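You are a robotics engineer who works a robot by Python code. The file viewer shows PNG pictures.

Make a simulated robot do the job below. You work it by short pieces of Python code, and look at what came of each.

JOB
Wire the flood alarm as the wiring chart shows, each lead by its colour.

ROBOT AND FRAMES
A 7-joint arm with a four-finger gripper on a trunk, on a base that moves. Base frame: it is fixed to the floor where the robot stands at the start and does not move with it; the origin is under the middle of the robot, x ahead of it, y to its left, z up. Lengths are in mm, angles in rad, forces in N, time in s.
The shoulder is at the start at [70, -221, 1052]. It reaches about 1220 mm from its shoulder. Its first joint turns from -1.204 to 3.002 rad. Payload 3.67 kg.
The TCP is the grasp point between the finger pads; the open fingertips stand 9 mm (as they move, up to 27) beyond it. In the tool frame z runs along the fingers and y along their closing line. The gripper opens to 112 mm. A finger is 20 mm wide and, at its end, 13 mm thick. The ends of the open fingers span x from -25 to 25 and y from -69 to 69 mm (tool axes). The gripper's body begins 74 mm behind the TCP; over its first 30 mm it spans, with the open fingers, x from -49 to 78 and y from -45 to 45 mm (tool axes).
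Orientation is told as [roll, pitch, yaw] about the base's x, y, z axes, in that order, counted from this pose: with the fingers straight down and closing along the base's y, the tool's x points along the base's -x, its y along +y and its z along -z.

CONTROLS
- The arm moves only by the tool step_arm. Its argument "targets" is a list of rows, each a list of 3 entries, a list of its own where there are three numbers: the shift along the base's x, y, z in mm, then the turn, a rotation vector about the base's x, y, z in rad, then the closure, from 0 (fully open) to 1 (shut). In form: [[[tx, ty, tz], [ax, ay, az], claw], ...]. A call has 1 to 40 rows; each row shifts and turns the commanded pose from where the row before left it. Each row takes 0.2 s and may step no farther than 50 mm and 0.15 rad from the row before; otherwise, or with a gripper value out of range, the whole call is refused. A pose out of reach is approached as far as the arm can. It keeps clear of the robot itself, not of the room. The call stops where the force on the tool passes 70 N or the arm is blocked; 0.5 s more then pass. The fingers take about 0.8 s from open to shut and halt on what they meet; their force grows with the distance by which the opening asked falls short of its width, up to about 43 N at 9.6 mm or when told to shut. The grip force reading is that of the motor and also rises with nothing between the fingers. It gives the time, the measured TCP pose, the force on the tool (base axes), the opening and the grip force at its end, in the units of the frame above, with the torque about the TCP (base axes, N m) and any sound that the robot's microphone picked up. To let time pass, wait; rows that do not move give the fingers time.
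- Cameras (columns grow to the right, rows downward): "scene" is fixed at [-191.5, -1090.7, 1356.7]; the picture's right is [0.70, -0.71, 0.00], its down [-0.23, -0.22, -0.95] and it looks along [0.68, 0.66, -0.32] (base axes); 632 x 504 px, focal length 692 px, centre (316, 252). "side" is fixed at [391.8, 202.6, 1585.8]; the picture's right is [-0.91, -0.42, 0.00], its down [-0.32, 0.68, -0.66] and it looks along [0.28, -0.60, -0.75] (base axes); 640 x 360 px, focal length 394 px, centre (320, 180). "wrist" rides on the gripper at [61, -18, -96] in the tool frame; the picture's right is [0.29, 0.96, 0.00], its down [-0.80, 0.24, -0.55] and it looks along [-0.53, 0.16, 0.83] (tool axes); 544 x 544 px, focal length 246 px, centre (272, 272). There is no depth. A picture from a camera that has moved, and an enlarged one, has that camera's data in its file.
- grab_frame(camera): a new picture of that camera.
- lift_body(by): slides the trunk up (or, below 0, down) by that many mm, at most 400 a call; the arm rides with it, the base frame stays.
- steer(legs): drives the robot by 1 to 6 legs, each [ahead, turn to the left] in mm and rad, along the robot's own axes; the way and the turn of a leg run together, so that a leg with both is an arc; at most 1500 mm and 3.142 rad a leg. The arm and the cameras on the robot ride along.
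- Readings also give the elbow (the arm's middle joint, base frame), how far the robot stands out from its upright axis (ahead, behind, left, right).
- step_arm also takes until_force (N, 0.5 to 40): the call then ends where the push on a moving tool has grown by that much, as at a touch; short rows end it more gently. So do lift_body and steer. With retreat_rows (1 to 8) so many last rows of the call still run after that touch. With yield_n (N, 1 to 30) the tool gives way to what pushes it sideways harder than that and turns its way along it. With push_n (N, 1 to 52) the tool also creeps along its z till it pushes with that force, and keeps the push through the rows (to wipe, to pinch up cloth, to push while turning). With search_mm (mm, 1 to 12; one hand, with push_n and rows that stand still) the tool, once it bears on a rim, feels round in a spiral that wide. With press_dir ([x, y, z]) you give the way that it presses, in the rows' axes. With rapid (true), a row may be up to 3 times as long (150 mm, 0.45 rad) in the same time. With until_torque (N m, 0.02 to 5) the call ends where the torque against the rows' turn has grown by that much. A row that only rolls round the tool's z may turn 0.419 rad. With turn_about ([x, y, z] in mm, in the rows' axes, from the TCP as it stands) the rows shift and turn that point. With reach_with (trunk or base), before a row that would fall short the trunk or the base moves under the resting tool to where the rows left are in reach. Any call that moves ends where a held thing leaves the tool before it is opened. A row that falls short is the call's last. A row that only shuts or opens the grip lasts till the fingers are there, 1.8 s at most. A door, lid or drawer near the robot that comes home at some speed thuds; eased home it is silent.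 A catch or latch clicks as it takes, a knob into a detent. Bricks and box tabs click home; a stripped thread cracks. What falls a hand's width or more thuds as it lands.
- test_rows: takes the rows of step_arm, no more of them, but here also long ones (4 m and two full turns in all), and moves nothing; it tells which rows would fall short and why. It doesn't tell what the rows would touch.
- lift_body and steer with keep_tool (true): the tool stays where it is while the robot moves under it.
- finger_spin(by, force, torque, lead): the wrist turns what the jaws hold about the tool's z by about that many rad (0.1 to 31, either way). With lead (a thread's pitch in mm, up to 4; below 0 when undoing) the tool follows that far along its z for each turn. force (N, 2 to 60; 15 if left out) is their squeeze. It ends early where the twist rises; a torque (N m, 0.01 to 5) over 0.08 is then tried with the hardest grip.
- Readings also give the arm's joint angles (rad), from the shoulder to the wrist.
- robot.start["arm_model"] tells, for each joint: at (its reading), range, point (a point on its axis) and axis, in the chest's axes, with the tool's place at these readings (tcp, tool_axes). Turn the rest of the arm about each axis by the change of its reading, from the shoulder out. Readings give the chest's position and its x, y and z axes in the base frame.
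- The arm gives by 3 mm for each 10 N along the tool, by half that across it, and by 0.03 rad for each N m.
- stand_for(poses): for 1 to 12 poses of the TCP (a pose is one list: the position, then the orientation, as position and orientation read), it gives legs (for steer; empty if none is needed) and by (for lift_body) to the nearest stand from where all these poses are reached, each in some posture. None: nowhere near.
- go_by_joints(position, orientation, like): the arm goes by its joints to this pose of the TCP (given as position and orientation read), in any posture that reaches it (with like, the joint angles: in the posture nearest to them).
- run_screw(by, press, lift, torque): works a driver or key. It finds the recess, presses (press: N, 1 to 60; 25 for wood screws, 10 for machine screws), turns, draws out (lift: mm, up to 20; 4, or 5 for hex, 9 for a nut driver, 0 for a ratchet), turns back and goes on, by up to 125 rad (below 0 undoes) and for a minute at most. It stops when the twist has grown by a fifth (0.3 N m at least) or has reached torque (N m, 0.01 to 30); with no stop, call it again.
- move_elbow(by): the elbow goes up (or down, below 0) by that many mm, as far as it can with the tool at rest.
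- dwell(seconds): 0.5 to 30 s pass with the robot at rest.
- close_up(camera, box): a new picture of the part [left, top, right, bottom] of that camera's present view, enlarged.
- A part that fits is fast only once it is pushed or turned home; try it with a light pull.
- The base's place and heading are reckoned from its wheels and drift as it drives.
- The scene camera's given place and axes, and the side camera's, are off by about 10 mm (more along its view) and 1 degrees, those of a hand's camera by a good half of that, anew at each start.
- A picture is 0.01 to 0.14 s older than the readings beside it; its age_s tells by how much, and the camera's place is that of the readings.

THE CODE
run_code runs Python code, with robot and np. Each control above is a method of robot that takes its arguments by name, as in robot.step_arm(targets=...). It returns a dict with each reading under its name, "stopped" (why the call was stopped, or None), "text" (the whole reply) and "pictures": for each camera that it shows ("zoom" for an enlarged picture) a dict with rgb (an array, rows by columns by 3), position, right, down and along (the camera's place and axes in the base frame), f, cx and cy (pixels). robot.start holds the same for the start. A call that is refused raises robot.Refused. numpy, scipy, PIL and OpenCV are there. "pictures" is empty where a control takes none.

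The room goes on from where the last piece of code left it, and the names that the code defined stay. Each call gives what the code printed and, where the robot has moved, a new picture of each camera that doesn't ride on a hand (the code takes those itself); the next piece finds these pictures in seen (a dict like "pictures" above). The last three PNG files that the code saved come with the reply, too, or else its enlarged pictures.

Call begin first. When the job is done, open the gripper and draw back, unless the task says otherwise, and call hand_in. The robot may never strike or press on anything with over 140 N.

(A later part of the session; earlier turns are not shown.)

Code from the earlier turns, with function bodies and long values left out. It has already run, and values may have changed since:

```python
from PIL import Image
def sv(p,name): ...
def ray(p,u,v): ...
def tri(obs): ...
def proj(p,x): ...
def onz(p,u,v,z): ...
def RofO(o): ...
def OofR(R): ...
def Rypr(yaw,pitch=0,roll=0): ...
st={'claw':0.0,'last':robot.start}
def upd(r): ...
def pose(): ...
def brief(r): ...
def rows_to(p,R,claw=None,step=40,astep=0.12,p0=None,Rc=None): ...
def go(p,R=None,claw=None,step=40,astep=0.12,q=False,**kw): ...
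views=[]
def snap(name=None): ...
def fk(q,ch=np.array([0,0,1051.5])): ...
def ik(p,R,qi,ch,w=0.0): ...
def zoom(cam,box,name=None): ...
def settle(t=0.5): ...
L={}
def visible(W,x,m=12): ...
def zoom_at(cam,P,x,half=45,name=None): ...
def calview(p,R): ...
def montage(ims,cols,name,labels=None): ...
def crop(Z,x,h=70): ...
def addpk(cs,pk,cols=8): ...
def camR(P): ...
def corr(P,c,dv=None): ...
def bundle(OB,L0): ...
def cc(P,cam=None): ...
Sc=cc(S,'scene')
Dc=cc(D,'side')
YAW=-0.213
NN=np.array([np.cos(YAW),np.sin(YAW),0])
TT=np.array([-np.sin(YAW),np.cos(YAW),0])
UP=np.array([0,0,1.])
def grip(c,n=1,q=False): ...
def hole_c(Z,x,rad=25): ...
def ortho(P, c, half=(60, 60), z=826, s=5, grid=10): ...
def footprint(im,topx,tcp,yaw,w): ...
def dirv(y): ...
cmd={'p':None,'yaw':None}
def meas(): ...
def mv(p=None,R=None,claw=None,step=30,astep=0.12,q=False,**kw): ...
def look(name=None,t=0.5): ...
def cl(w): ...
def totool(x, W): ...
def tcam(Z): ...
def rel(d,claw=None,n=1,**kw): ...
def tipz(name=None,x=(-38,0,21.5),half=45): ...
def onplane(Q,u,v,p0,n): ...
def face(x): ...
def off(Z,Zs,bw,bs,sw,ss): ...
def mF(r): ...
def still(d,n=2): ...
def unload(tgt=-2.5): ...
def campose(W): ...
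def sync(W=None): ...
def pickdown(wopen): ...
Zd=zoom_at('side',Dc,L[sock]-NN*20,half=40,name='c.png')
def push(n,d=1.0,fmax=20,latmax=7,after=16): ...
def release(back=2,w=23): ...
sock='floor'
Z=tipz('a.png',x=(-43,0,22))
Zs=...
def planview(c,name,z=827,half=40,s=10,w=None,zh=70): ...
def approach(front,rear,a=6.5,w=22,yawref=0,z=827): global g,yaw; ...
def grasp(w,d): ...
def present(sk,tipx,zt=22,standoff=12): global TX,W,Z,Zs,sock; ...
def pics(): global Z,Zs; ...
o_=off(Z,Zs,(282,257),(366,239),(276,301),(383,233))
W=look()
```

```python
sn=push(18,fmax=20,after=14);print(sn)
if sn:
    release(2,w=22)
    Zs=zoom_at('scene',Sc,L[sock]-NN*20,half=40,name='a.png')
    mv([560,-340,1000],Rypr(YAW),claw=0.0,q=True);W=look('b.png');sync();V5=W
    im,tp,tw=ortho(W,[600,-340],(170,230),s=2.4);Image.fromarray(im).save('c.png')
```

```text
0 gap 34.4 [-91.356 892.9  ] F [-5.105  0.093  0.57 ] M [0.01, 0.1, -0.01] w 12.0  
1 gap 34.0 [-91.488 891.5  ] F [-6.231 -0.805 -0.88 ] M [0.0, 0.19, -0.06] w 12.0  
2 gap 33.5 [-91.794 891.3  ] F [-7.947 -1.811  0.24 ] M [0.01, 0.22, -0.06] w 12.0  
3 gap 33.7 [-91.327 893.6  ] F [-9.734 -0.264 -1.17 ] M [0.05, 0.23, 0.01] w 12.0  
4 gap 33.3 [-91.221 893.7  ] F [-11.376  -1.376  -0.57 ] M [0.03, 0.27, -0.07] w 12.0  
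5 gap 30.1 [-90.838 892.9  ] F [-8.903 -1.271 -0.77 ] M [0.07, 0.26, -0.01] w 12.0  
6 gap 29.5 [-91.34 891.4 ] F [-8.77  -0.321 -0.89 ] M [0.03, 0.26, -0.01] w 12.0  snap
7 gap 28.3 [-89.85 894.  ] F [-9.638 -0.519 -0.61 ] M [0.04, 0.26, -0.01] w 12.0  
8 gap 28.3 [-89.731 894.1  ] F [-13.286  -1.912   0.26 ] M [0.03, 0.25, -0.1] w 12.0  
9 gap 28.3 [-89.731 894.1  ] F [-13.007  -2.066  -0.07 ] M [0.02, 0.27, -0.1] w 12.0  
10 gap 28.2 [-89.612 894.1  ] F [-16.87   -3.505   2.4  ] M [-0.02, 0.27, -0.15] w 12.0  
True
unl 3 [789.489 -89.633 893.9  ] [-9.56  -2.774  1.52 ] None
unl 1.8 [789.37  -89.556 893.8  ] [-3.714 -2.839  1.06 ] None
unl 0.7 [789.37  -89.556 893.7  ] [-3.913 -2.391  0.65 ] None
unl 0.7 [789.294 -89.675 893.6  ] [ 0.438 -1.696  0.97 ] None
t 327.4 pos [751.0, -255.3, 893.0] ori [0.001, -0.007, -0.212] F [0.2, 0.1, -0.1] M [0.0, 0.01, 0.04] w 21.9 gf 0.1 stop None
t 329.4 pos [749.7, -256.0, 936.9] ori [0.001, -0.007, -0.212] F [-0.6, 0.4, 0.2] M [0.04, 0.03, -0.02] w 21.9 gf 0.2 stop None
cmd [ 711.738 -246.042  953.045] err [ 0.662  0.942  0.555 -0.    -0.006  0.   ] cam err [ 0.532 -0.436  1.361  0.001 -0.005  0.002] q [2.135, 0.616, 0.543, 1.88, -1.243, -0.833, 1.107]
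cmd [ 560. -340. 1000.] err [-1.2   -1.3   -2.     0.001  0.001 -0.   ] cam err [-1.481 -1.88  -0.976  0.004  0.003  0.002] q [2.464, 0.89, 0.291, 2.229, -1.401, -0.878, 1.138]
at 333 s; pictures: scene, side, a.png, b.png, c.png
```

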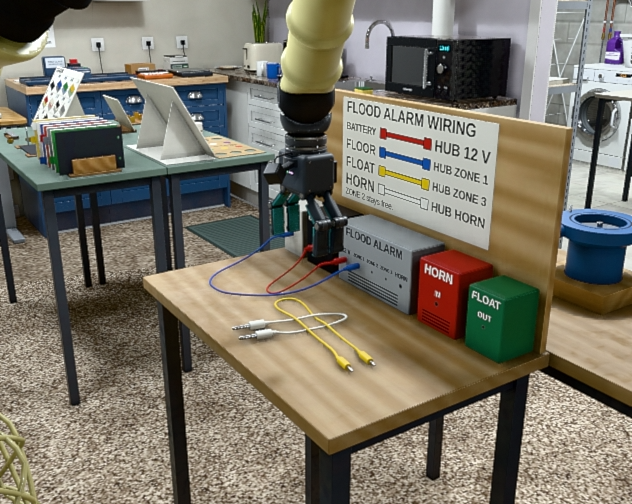

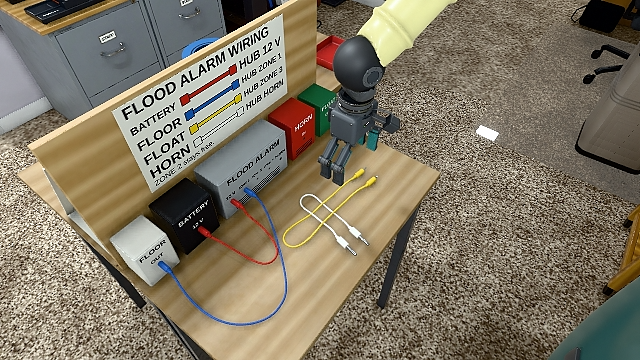

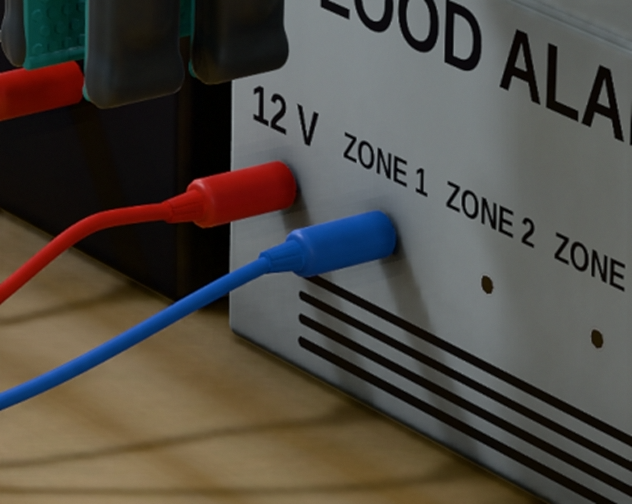

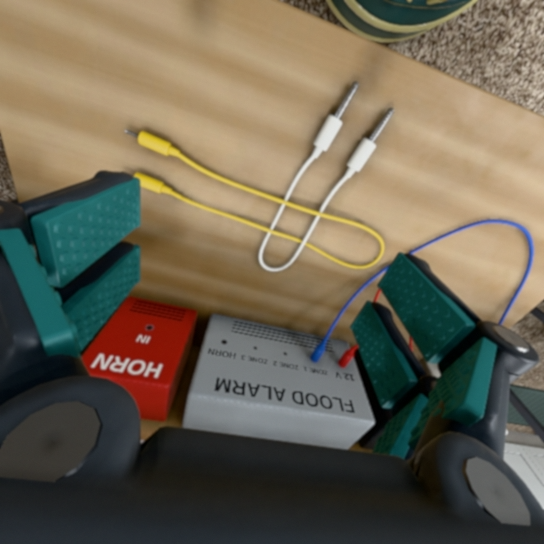

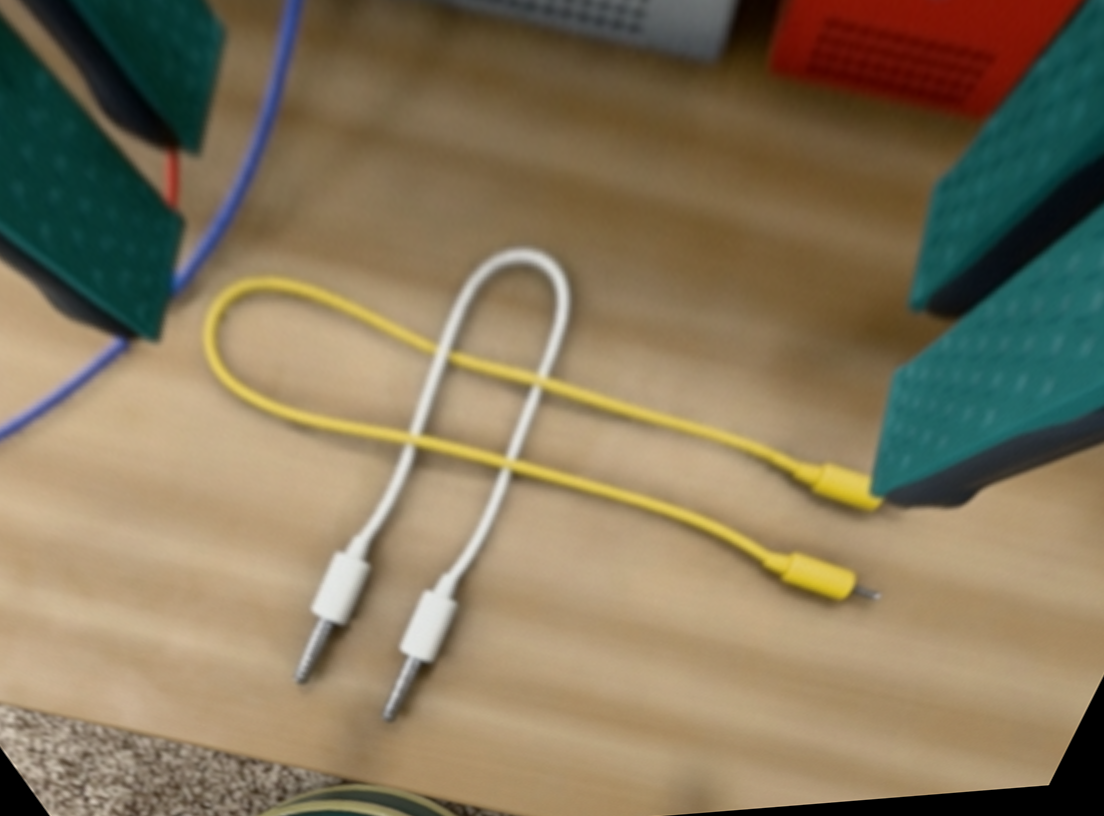

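```python
fy,ry=tw(853,586),tw(787,566);print(fy,ry)
mv([540,-425,960],Rypr(-1.86),claw=0.5,q=True);mv([538,-430,895],q=True);W=look('b.png');sync()
tw=planview((fy+ry)/2+[3,8,0],'a.png')
```

```text
[ 525.833 -465.417  826.   ] [ 534.167 -437.917  826.   ]
cmd [ 538. -430.  895.] err [ 0.8    3.2   -1.4    0.005  0.004 -0.001] cam err [-0.184  2.634 -0.716  0.007  0.004 -0.001] q [2.388, 0.899, 0.061, 2.155, -1.529, -0.656, 2.716]
at 338 s; pictures: scene, side, b.png, a.png
```

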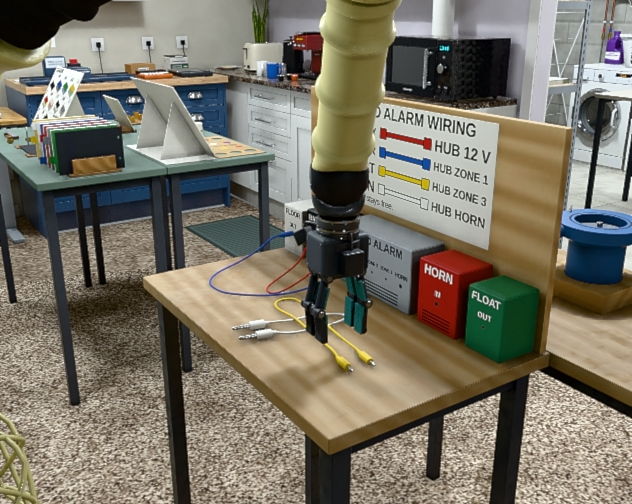

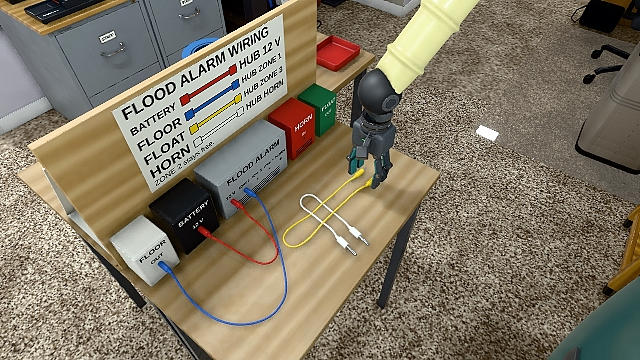

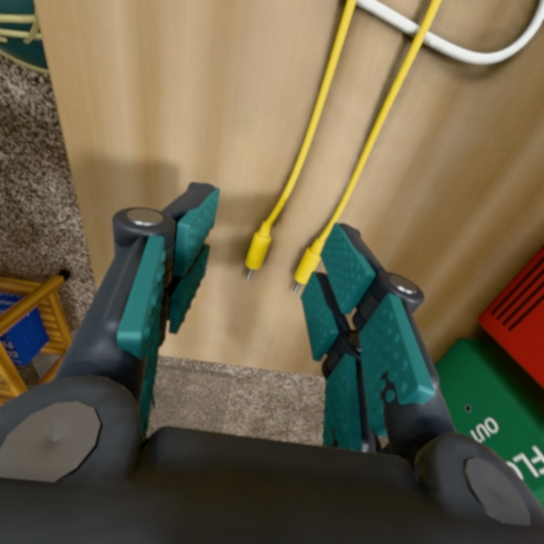

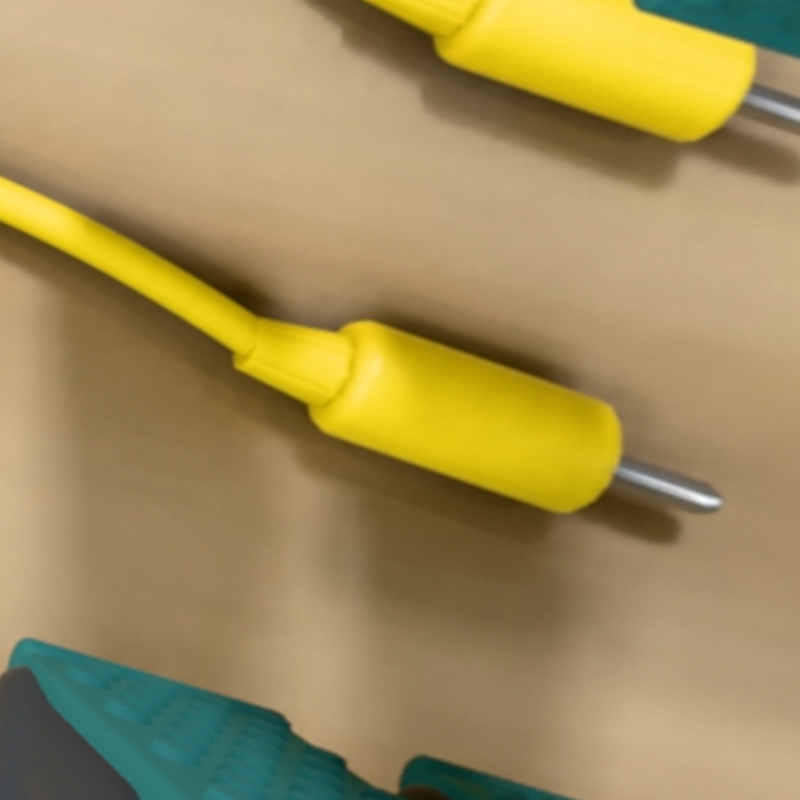

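```python
e=approach(tw(595,462),tw(330,372),a=6.5,w=22,yawref=-1.8);print(e)
rel([e[0]*0.7,e[1]*0.7,0])
grasp(22,12)
print(st['last']['grip_width'])
```

```text
front [ 526.8   -463.167  827.   ] yaw -1.898196538595123
cmd [ 536.93 -433.34  870.  ] err [ 0.47  -0.86  -0.3   -0.002  0.005  0.001] cam err [-0.612 -3.311  0.743 -0.002  0.003  0.   ] q [2.334, 0.901, 0.066, 2.136, -1.578, -0.634, 2.779]
[0.612 3.311]
t 340.0 pos [536.7, -432.1, 870.9] ori [-0.004, -0.005, -1.897] F [0.1, 0.3, 0.0] M [0.01, 0.02, 0.03] w 22.3 gf 0.0 stop None
t 344.2 pos [537.3, -431.7, 847.5] ori [-0.004, -0.003, -1.897] F [-0.3, 0.4, -0.5] M [-0.01, 0.03, 0.05] w 22.3 gf 0.0 stop stopped in row 15: the force on the tool changed by as much as was asked; the commanded pose now lies on the row's line, as far along as the tool got
t 344.6 pos [538.0, -431.7, 848.7] ori [-0.004, -0.003, -1.897] F [0.6, 0.1, -0.3] M [0.04, 0.0, 0.01] w 22.3 gf 0.2 stop None
cmd [ 537.3 -431.7  848.5] err [ 0.7    0.     0.2   -0.002  0.005  0.001] cam err [ 0.032 -2.039 -0.401 -0.003  0.003  0.002] q [2.274, 0.888, 0.084, 2.117, -1.613, -0.606, 2.813]
t 346.5 pos [538.5, -431.9, 848.4] ori [0.002, -0.002, -1.897] F [0.6, 0.7, 0.5] M [-0.05, 0.01, 0.01] w 12.1 gf 35.4 stop None
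cmd [ 537.3 -431.7  848.5] err [ 1.2   -0.2   -0.1   -0.003 -0.001  0.001] cam err [-0.876 -1.049  1.036 -0.005  0.002  0.001] q [2.274, 0.887, 0.084, 2.119, -1.621, -0.604, 2.822]
12.1
at 347 s; pictures: scene, side, a.png, b.png, c.png
```

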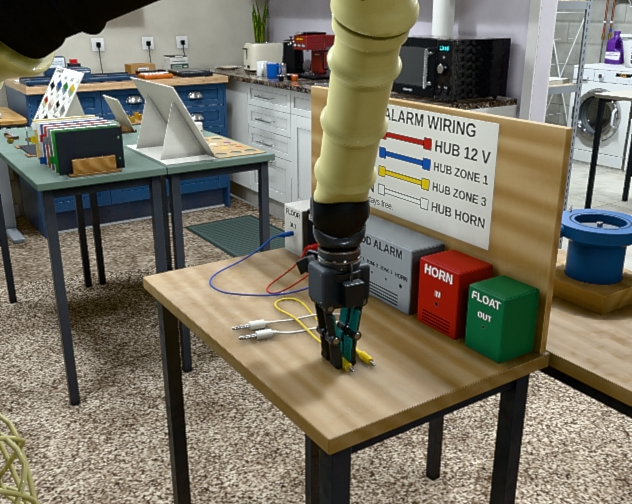

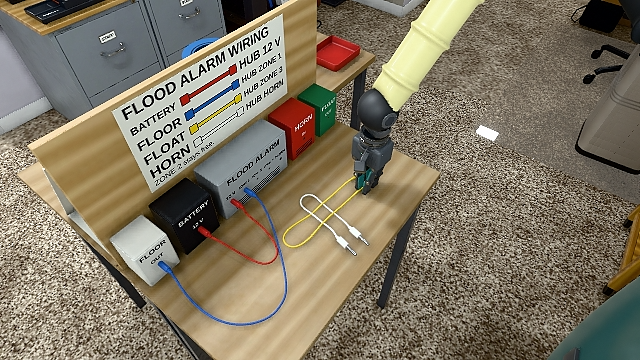

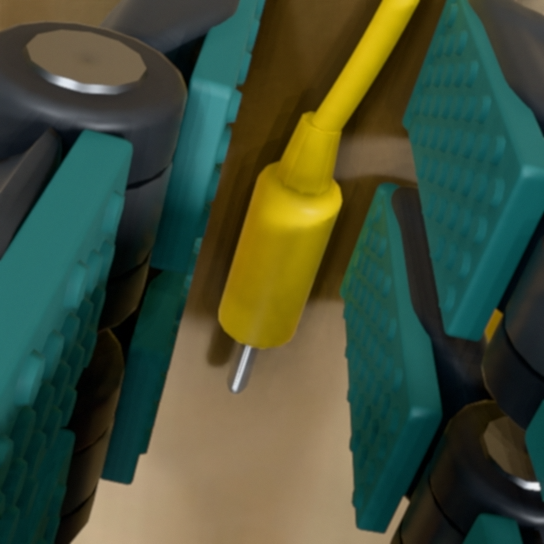

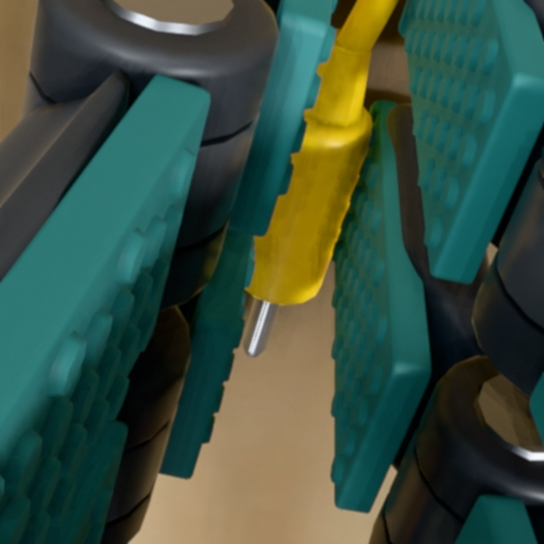

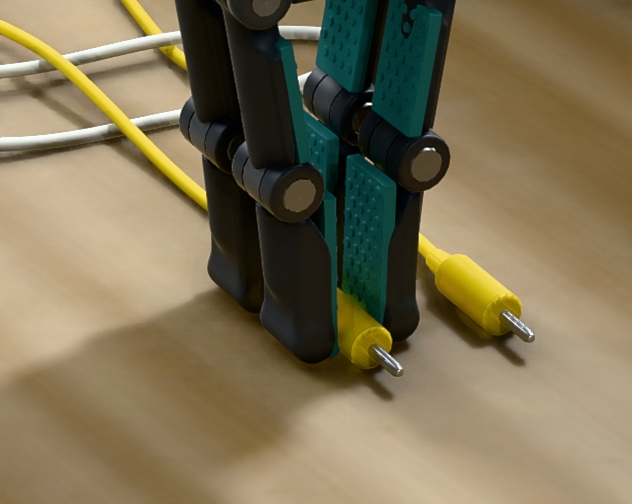

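```python
mv([545,-415,940],step=12,q=True);mv([570,-360,1040],Rypr(-1.7),step=12,q=True);mv([600,-270,1120],Rypr(-1.6),step=12,q=True);settle()
zoom_at('scene',Sc,[600,-300,900],half=110,name='a.png')
mv([620,-150,1170],Rypr(-1.5),step=12,q=True);settle()
zoom_at('scene',Sc,[600,-300,880],half=100,name='b.png');zoom_at('side',Dc,[600,-300,830],half=80,name='c.png');print(st['last']['joint angles'])
```

```text
[2.522, 0.541, 0.618, 2.091, -0.946, -0.993, 2.466]
at 358 s; pictures: scene, side, a.png, b.png, c.png
```

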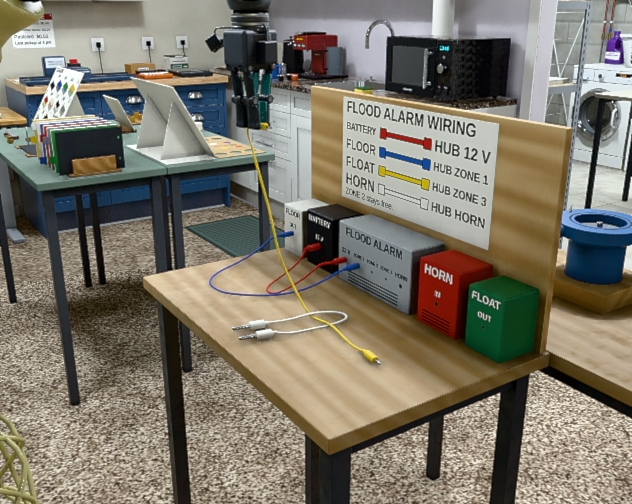

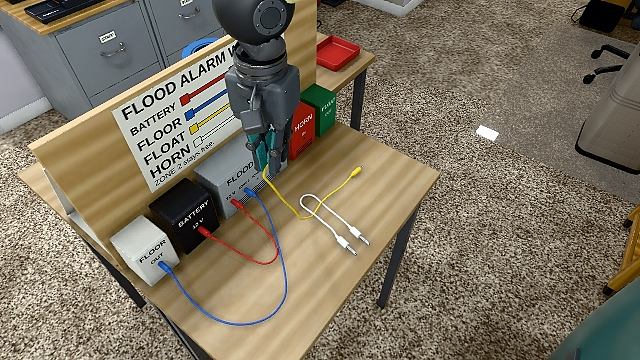

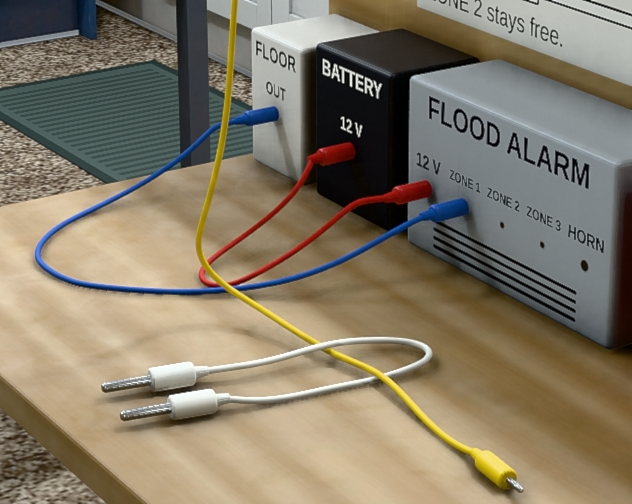

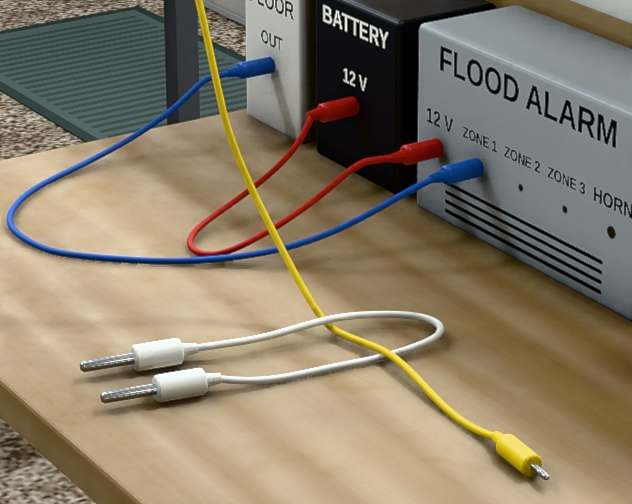

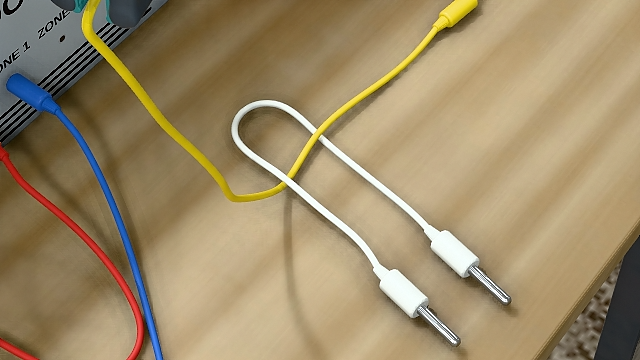

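```python
mv([622,-120,1230],step=6,q=True);settle()
zoom_at('scene',Sc,[600,-300,860],half=90,name='a.png')
mv([624,-100,1275],step=5,q=True);settle()
zoom_at('scene',Sc,[600,-300,860],half=90,name='b.png');zoom_at('side',Dc,[600,-300,830],half=80,name='c.png');brief(st['last'])
```

```text
t 364.7 pos [623.5, -98.9, 1274.8] ori [-0.003, -0.001, -1.503] F [-1.3, 0.6, 0.1] M [0.01, -0.05, -0.04] w 12.1 gf 34.6 stop None
at 365 s; pictures: scene, side, a.png, b.png, c.png
```

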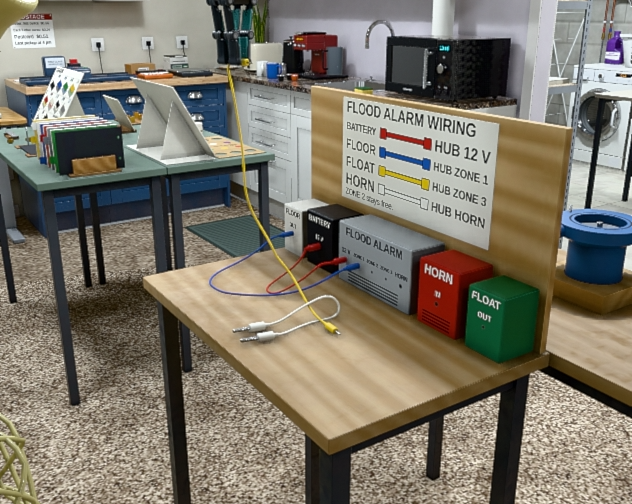

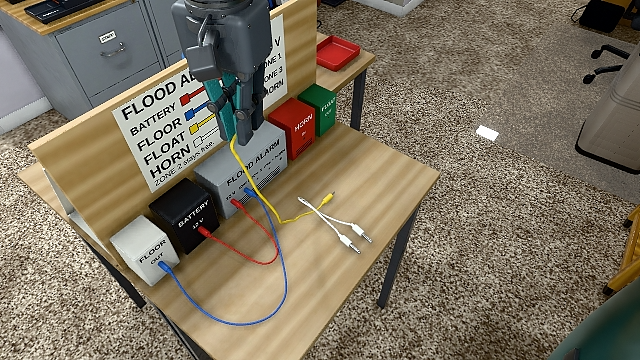

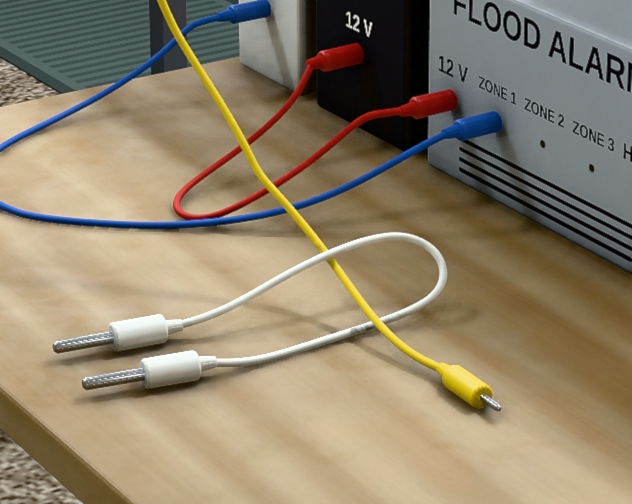

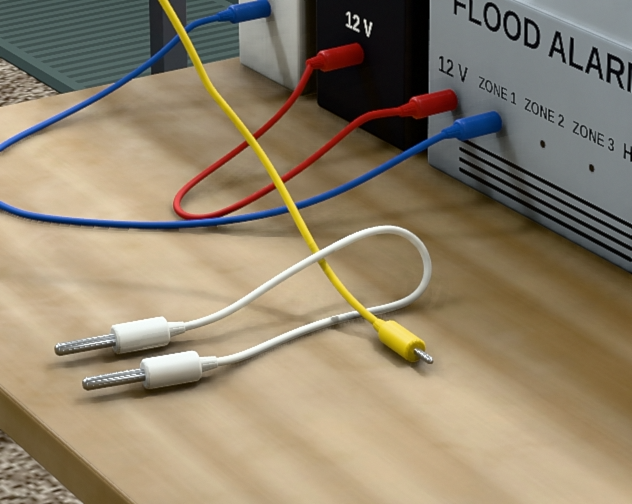

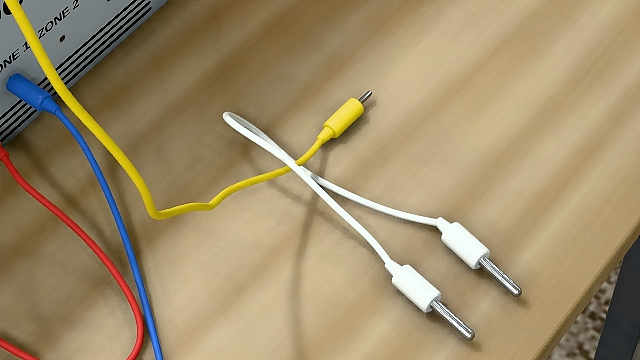

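```python
mv([626,-45,1285],step=5,q=True);settle()
zoom_at('scene',Sc,[600,-280,860],half=80,name='a.png')
mv([628,0,1305],step=5,q=True);settle()
zoom_at('scene',Sc,[600,-280,860],half=80,name='b.png');zoom_at('side',Dc,[600,-280,830],half=80,name='c.png');brief(st['last'])
```

```text
t 375.5 pos [628.8, 1.7, 1303.2] ori [-0.001, -0.002, -1.502] F [-0.5, -0.5, 0.5] M [-0.01, 0.01, -0.02] w 12.1 gf 35.4 stop None
at 376 s; pictures: scene, side, a.png, b.png, c.png
```

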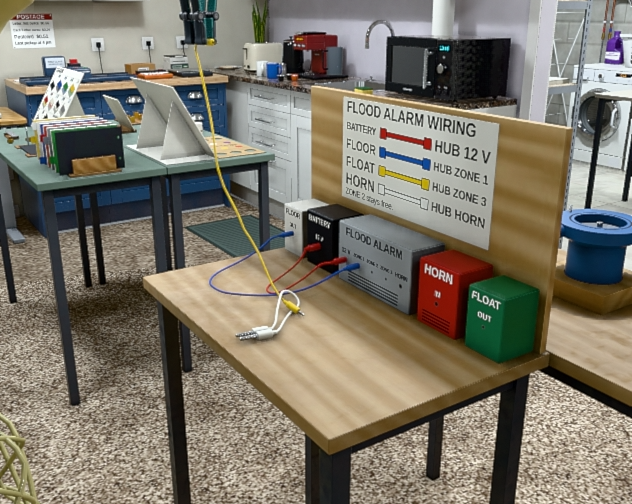

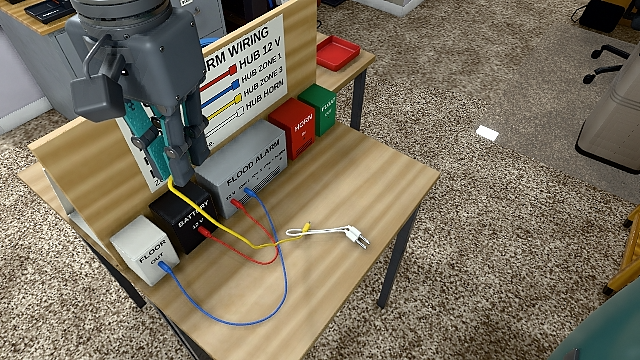

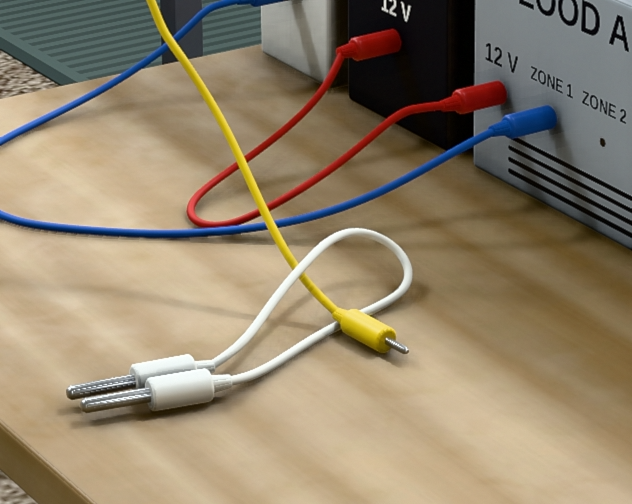

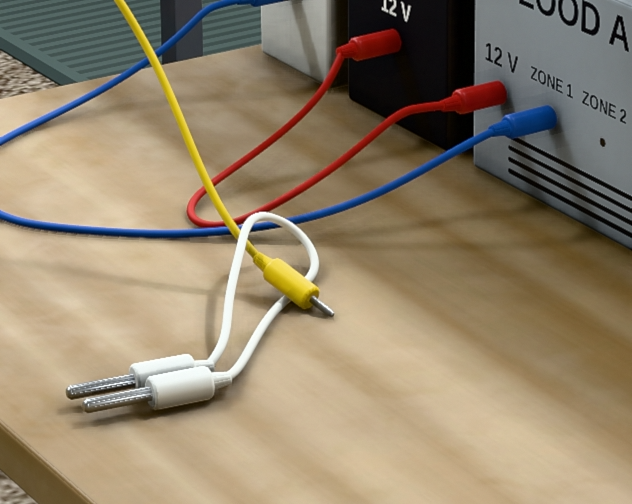

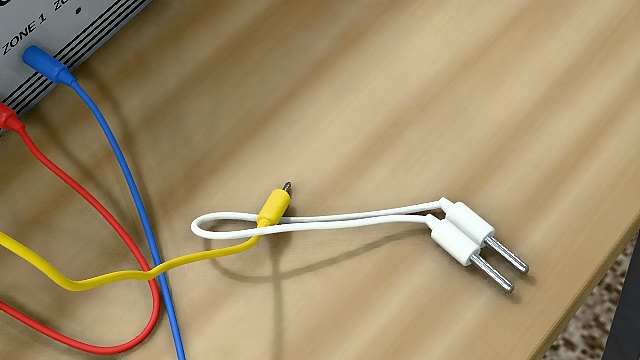

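```python
mv([628,20,1322],step=3,q=True);settle()
zoom_at('scene',Sc,[600,-240,860],half=80,name='a.png')
mv([628,30,1345],step=3,q=True);settle()
zoom_at('scene',Sc,[600,-240,860],half=80,name='b.png');zoom_at('side',Dc,[600,-240,830],half=80,name='c.png');brief(st['last'])
```

```text
t 382.5 pos [628.3, 30.5, 1346.0] ori [-0.001, -0.002, -1.502] F [-0.3, -0.3, -1.0] M [0.03, 0.0, 0.01] w 12.1 gf 34.9 stop None
at 383 s; pictures: scene, side, a.png, b.png, c.png
```

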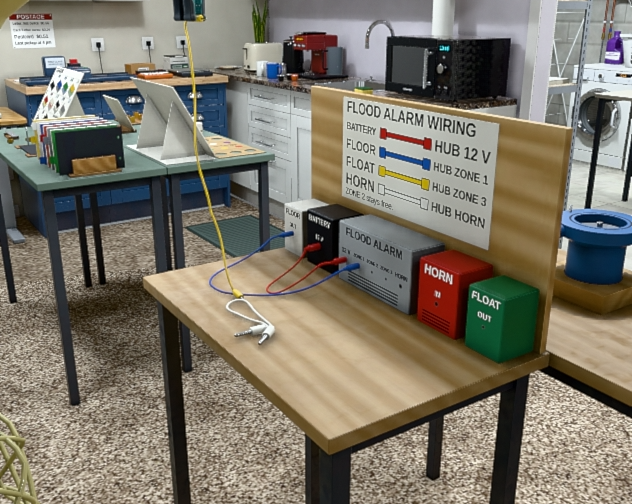

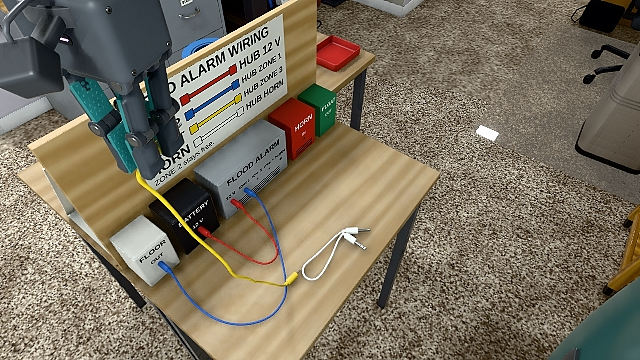

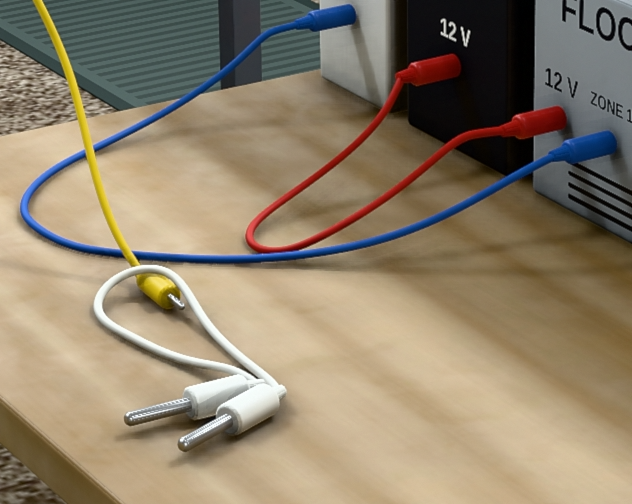

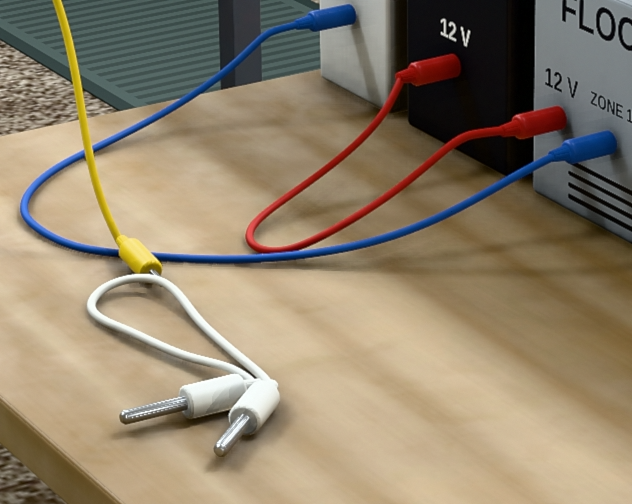

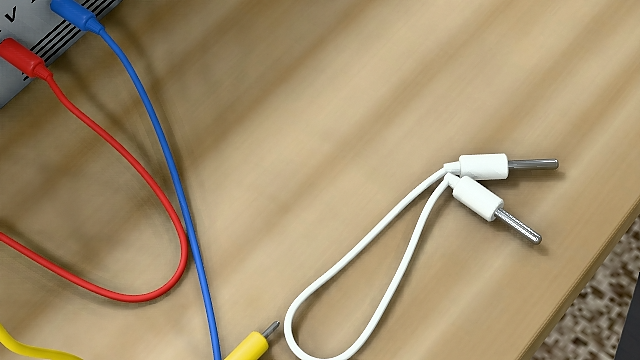

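```python
mv([600,-50,1400],step=5,q=True);mv([590,-90,1490],Rypr(-1.0),step=6,q=True);settle(2)
zoom_at('scene',Sc,[600,-140,880],half=80,name='a.png')
mv([640,-370,1490],Rypr(-0.9),step=10,q=True);settle(3)
Za=zoom_at('scene',Sc,[640,-370,880],half=80,name='b.png');Zb=zoom_at('side',Dc,[640,-370,880],half=80,name='c.png');brief(st['last']);print(st['last']['joint angles'])
```

```text
t 402.9 pos [640.0, -369.8, 1486.7] ori [0.0, -0.004, -0.902] F [0.1, 0.3, -0.4] M [-0.04, 0.02, -0.02] w 12.1 gf 34.7 stop None
[2.702, 0.89, 0.871, 1.663, -0.923, -1.782, 1.501]
at 403 s; pictures: scene, side, a.png, b.png, c.png
```

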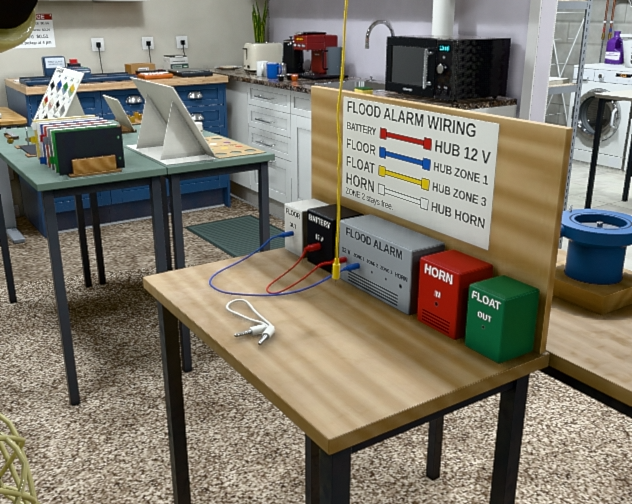

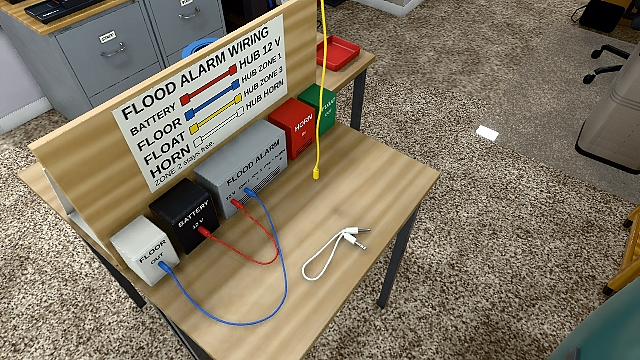

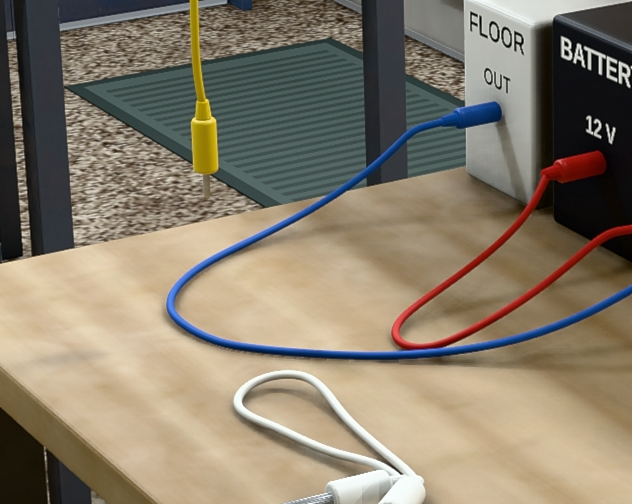

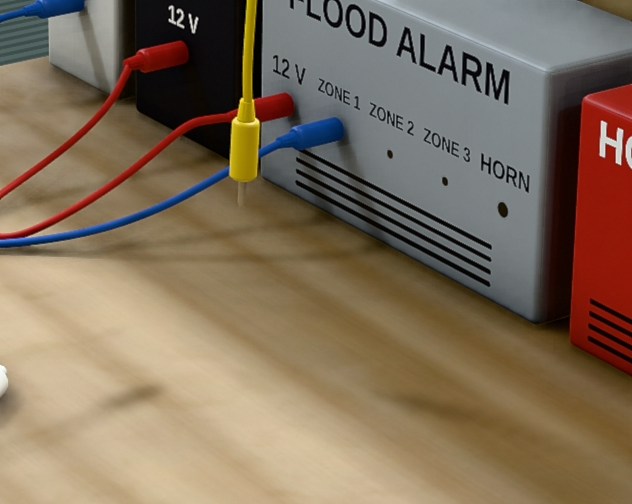

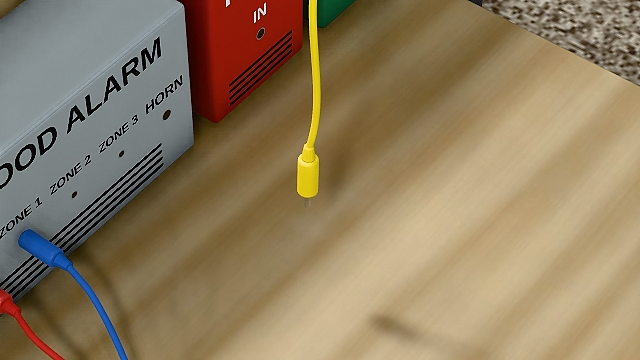

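```python
tip,_=tri([(cc(Za),241,205),(cc(Zb),307,210)]);print(tip)
d=np.array([655,-385,832])-tip
mv(cmd['p']+d,step=5,q=True);settle(2)
p0=cmd['p'].copy()
mv(p0+[-3,0,-14],step=4,q=True)
mv(p0+[-70,-5,-45],step=6,q=True);mv(p0+[-105,-25,-110],step=8,q=True);settle()
zoom_at('scene',Sc,[600,-385,880],half=100,name='b.png');zoom_at('side',Dc,[600,-385,860],half=80,name='c.png');brief(st['last']);print(st['last']['joint angles'])
```

```text
[ 631.809 -333.409  893.866]
t 419.7 pos [558.8, -447.7, 1318.7] ori [0.0, -0.004, -0.902] F [0.7, -0.1, -0.1] M [0.02, -0.03, 0.03] w 12.1 gf 35.4 stop None
[2.758, 1.251, 0.75, 2.016, -1.154, -1.74, 1.559]
at 420 s; pictures: scene, side, b.png, c.png
```

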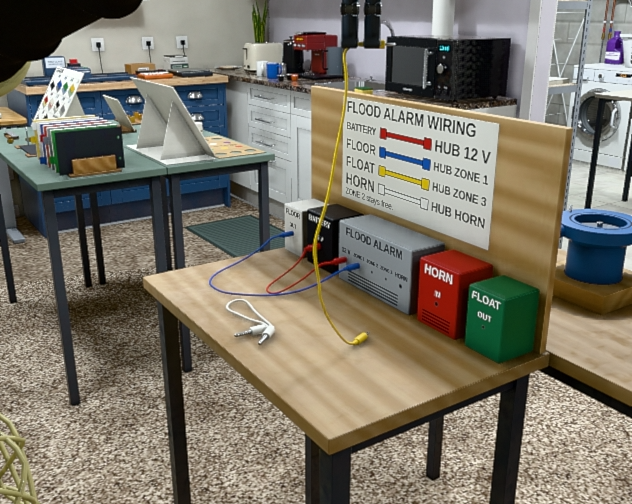

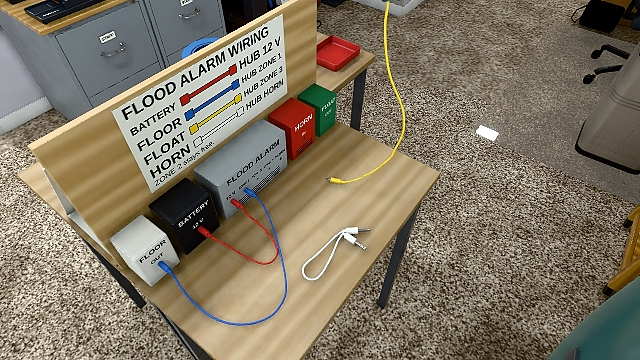

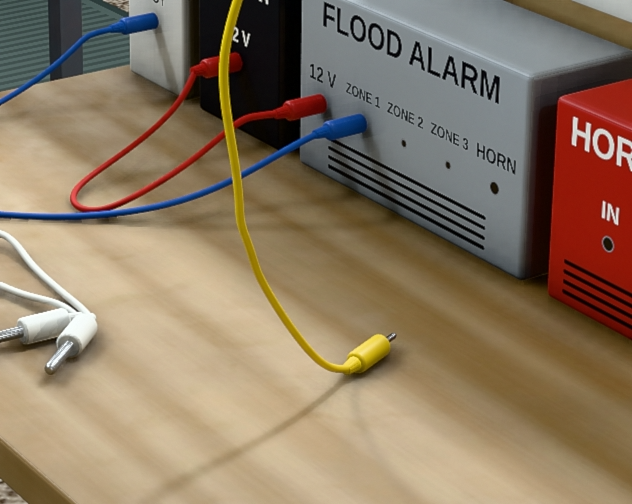

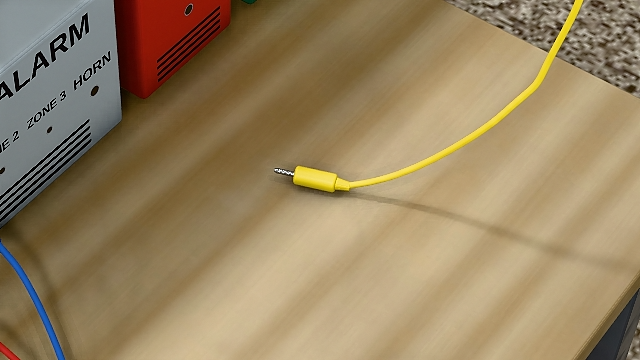

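```python
mv([590,-520,1150],Rypr(-0.6),step=10,q=True);mv([620,-555,990],Rypr(-0.3),step=10,q=True);settle()
def pics():
    global Z,Zs,Zd
    Z=tipz('a.png',x=(-TX,0,22));Zs=zoom_at('scene',Sc,L[sock]-NN*20,half=40,name='b.png');Zd=zoom_at('side',Dc,L[sock]-NN*20,half=36,name='c.png')
present('float',44)
```

```text
cmd [ 636.34  -565.12   900.254] err [ 0.66  -2.08   1.846 -0.002 -0.004 -0.004] cam err [ 0.464 -3.655  1.741 -0.002 -0.002 -0.004] q [2.166, 1.244, 0.513, 1.796, -1.494, -1.058, 0.649]
cmd [ 655.888 -569.348  892.254] err [ 0.912 -0.352 -2.054 -0.002 -0.001  0.006] cam err [ 0.88  -0.788 -0.824 -0.002 -0.001  0.004] q [2.115, 1.194, 0.524, 1.74, -1.45, -1.019, 0.618]
at 433 s; pictures: scene, side, a.png, b.png, c.png
```

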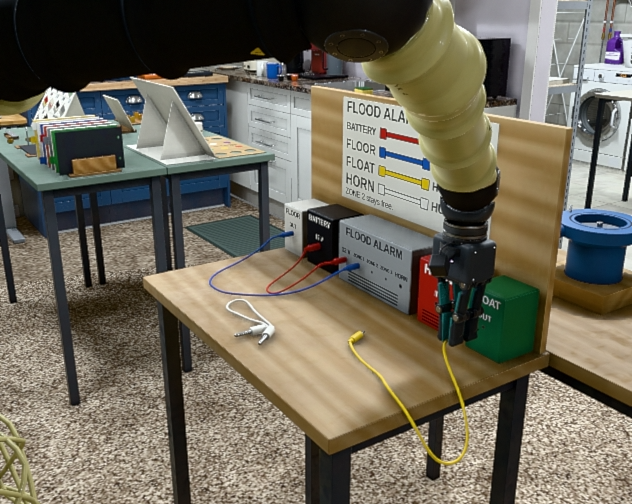

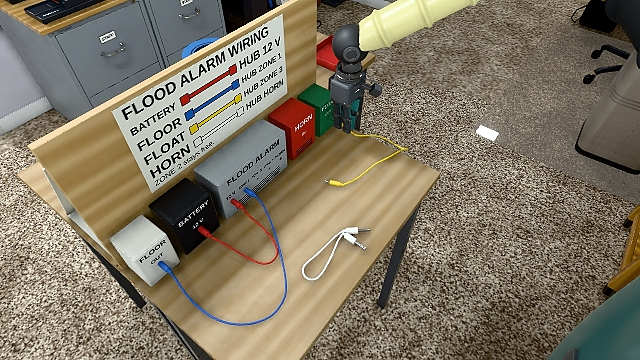

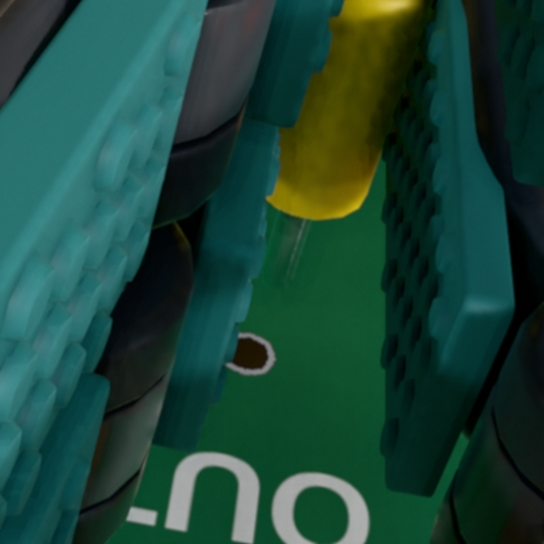

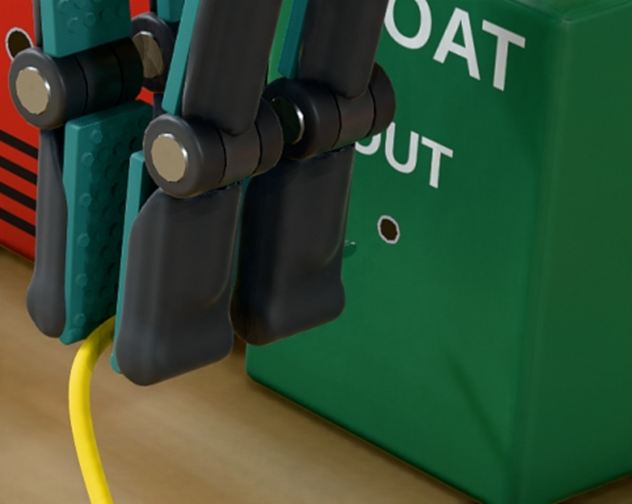

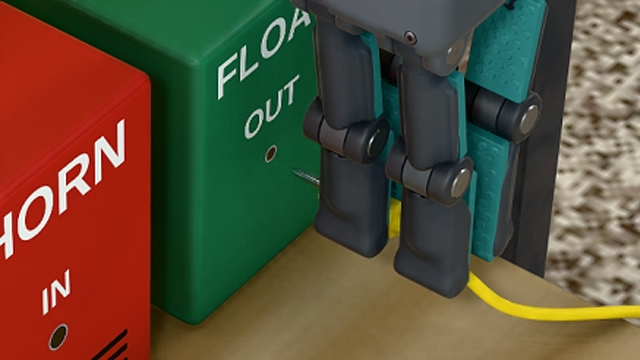

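```python
def off3(bw,bs,bd,sw,ss,sd):
    ob=[(cc(P),*p) for P,p in zip((Z,Zs,Zd),(bw,bs,bd)) if p];os_=[(cc(P),*p) for P,p in zip((Z,Zs,Zd),(sw,ss,sd)) if p]
    b,e=tri(ob);s_,e2=tri(os_);print('ball-socket (n,t,z)',face(b-s_),e,e2,'ball tool',totool(b,views[-1]));return face(b-s_)
o_=off3((283,277),(349,248),(296,172),(248,354),(388.5,229.5),(270.5,154))
off3((283,277),(349,248),None,(248,354),(388.5,229.5),None);off3(None,(349,248),(296,172),None,(388.5,229.5),(270.5,154))
rel(NN*(-o_[0]-5.5)-TT*o_[1]-UP*o_[2],n=4);W=look();pics()
```

```text
ball-socket (n,t,z) [-10.411   0.806  -1.455] [0.42, 0.19, 0.31] [0.36, 0.12, 0.25] ball tool [-44.605   1.075  22.712]
ball-socket (n,t,z) [-9.654  1.243 -2.061] [0.16, 0.16] [0.24, 0.24] ball tool [-45.302   1.4    23.121]
ball-socket (n,t,z) [-10.434   0.514  -1.511] [0.1, 0.1] [0.07, 0.07] ball tool [-44.459   0.889  22.868]
t 433.9 pos [661.9, -571.2, 892.2] ori [-0.002, -0.001, -0.207] F [0.0, -0.4, -0.3] M [0.0, -0.01, 0.0] w 12.1 gf 34.5 stop None
cmd [ 660.518 -571.174  893.71 ] err [ 1.382 -0.126 -1.71  -0.002 -0.001  0.006] cam err [ 0.771 -0.527 -1.525 -0.002  0.     0.006] q [2.112, 1.185, 0.527, 1.728, -1.442, -1.018, 0.611]
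at 434 s; pictures: scene, side, a.png, b.png, c.png
```

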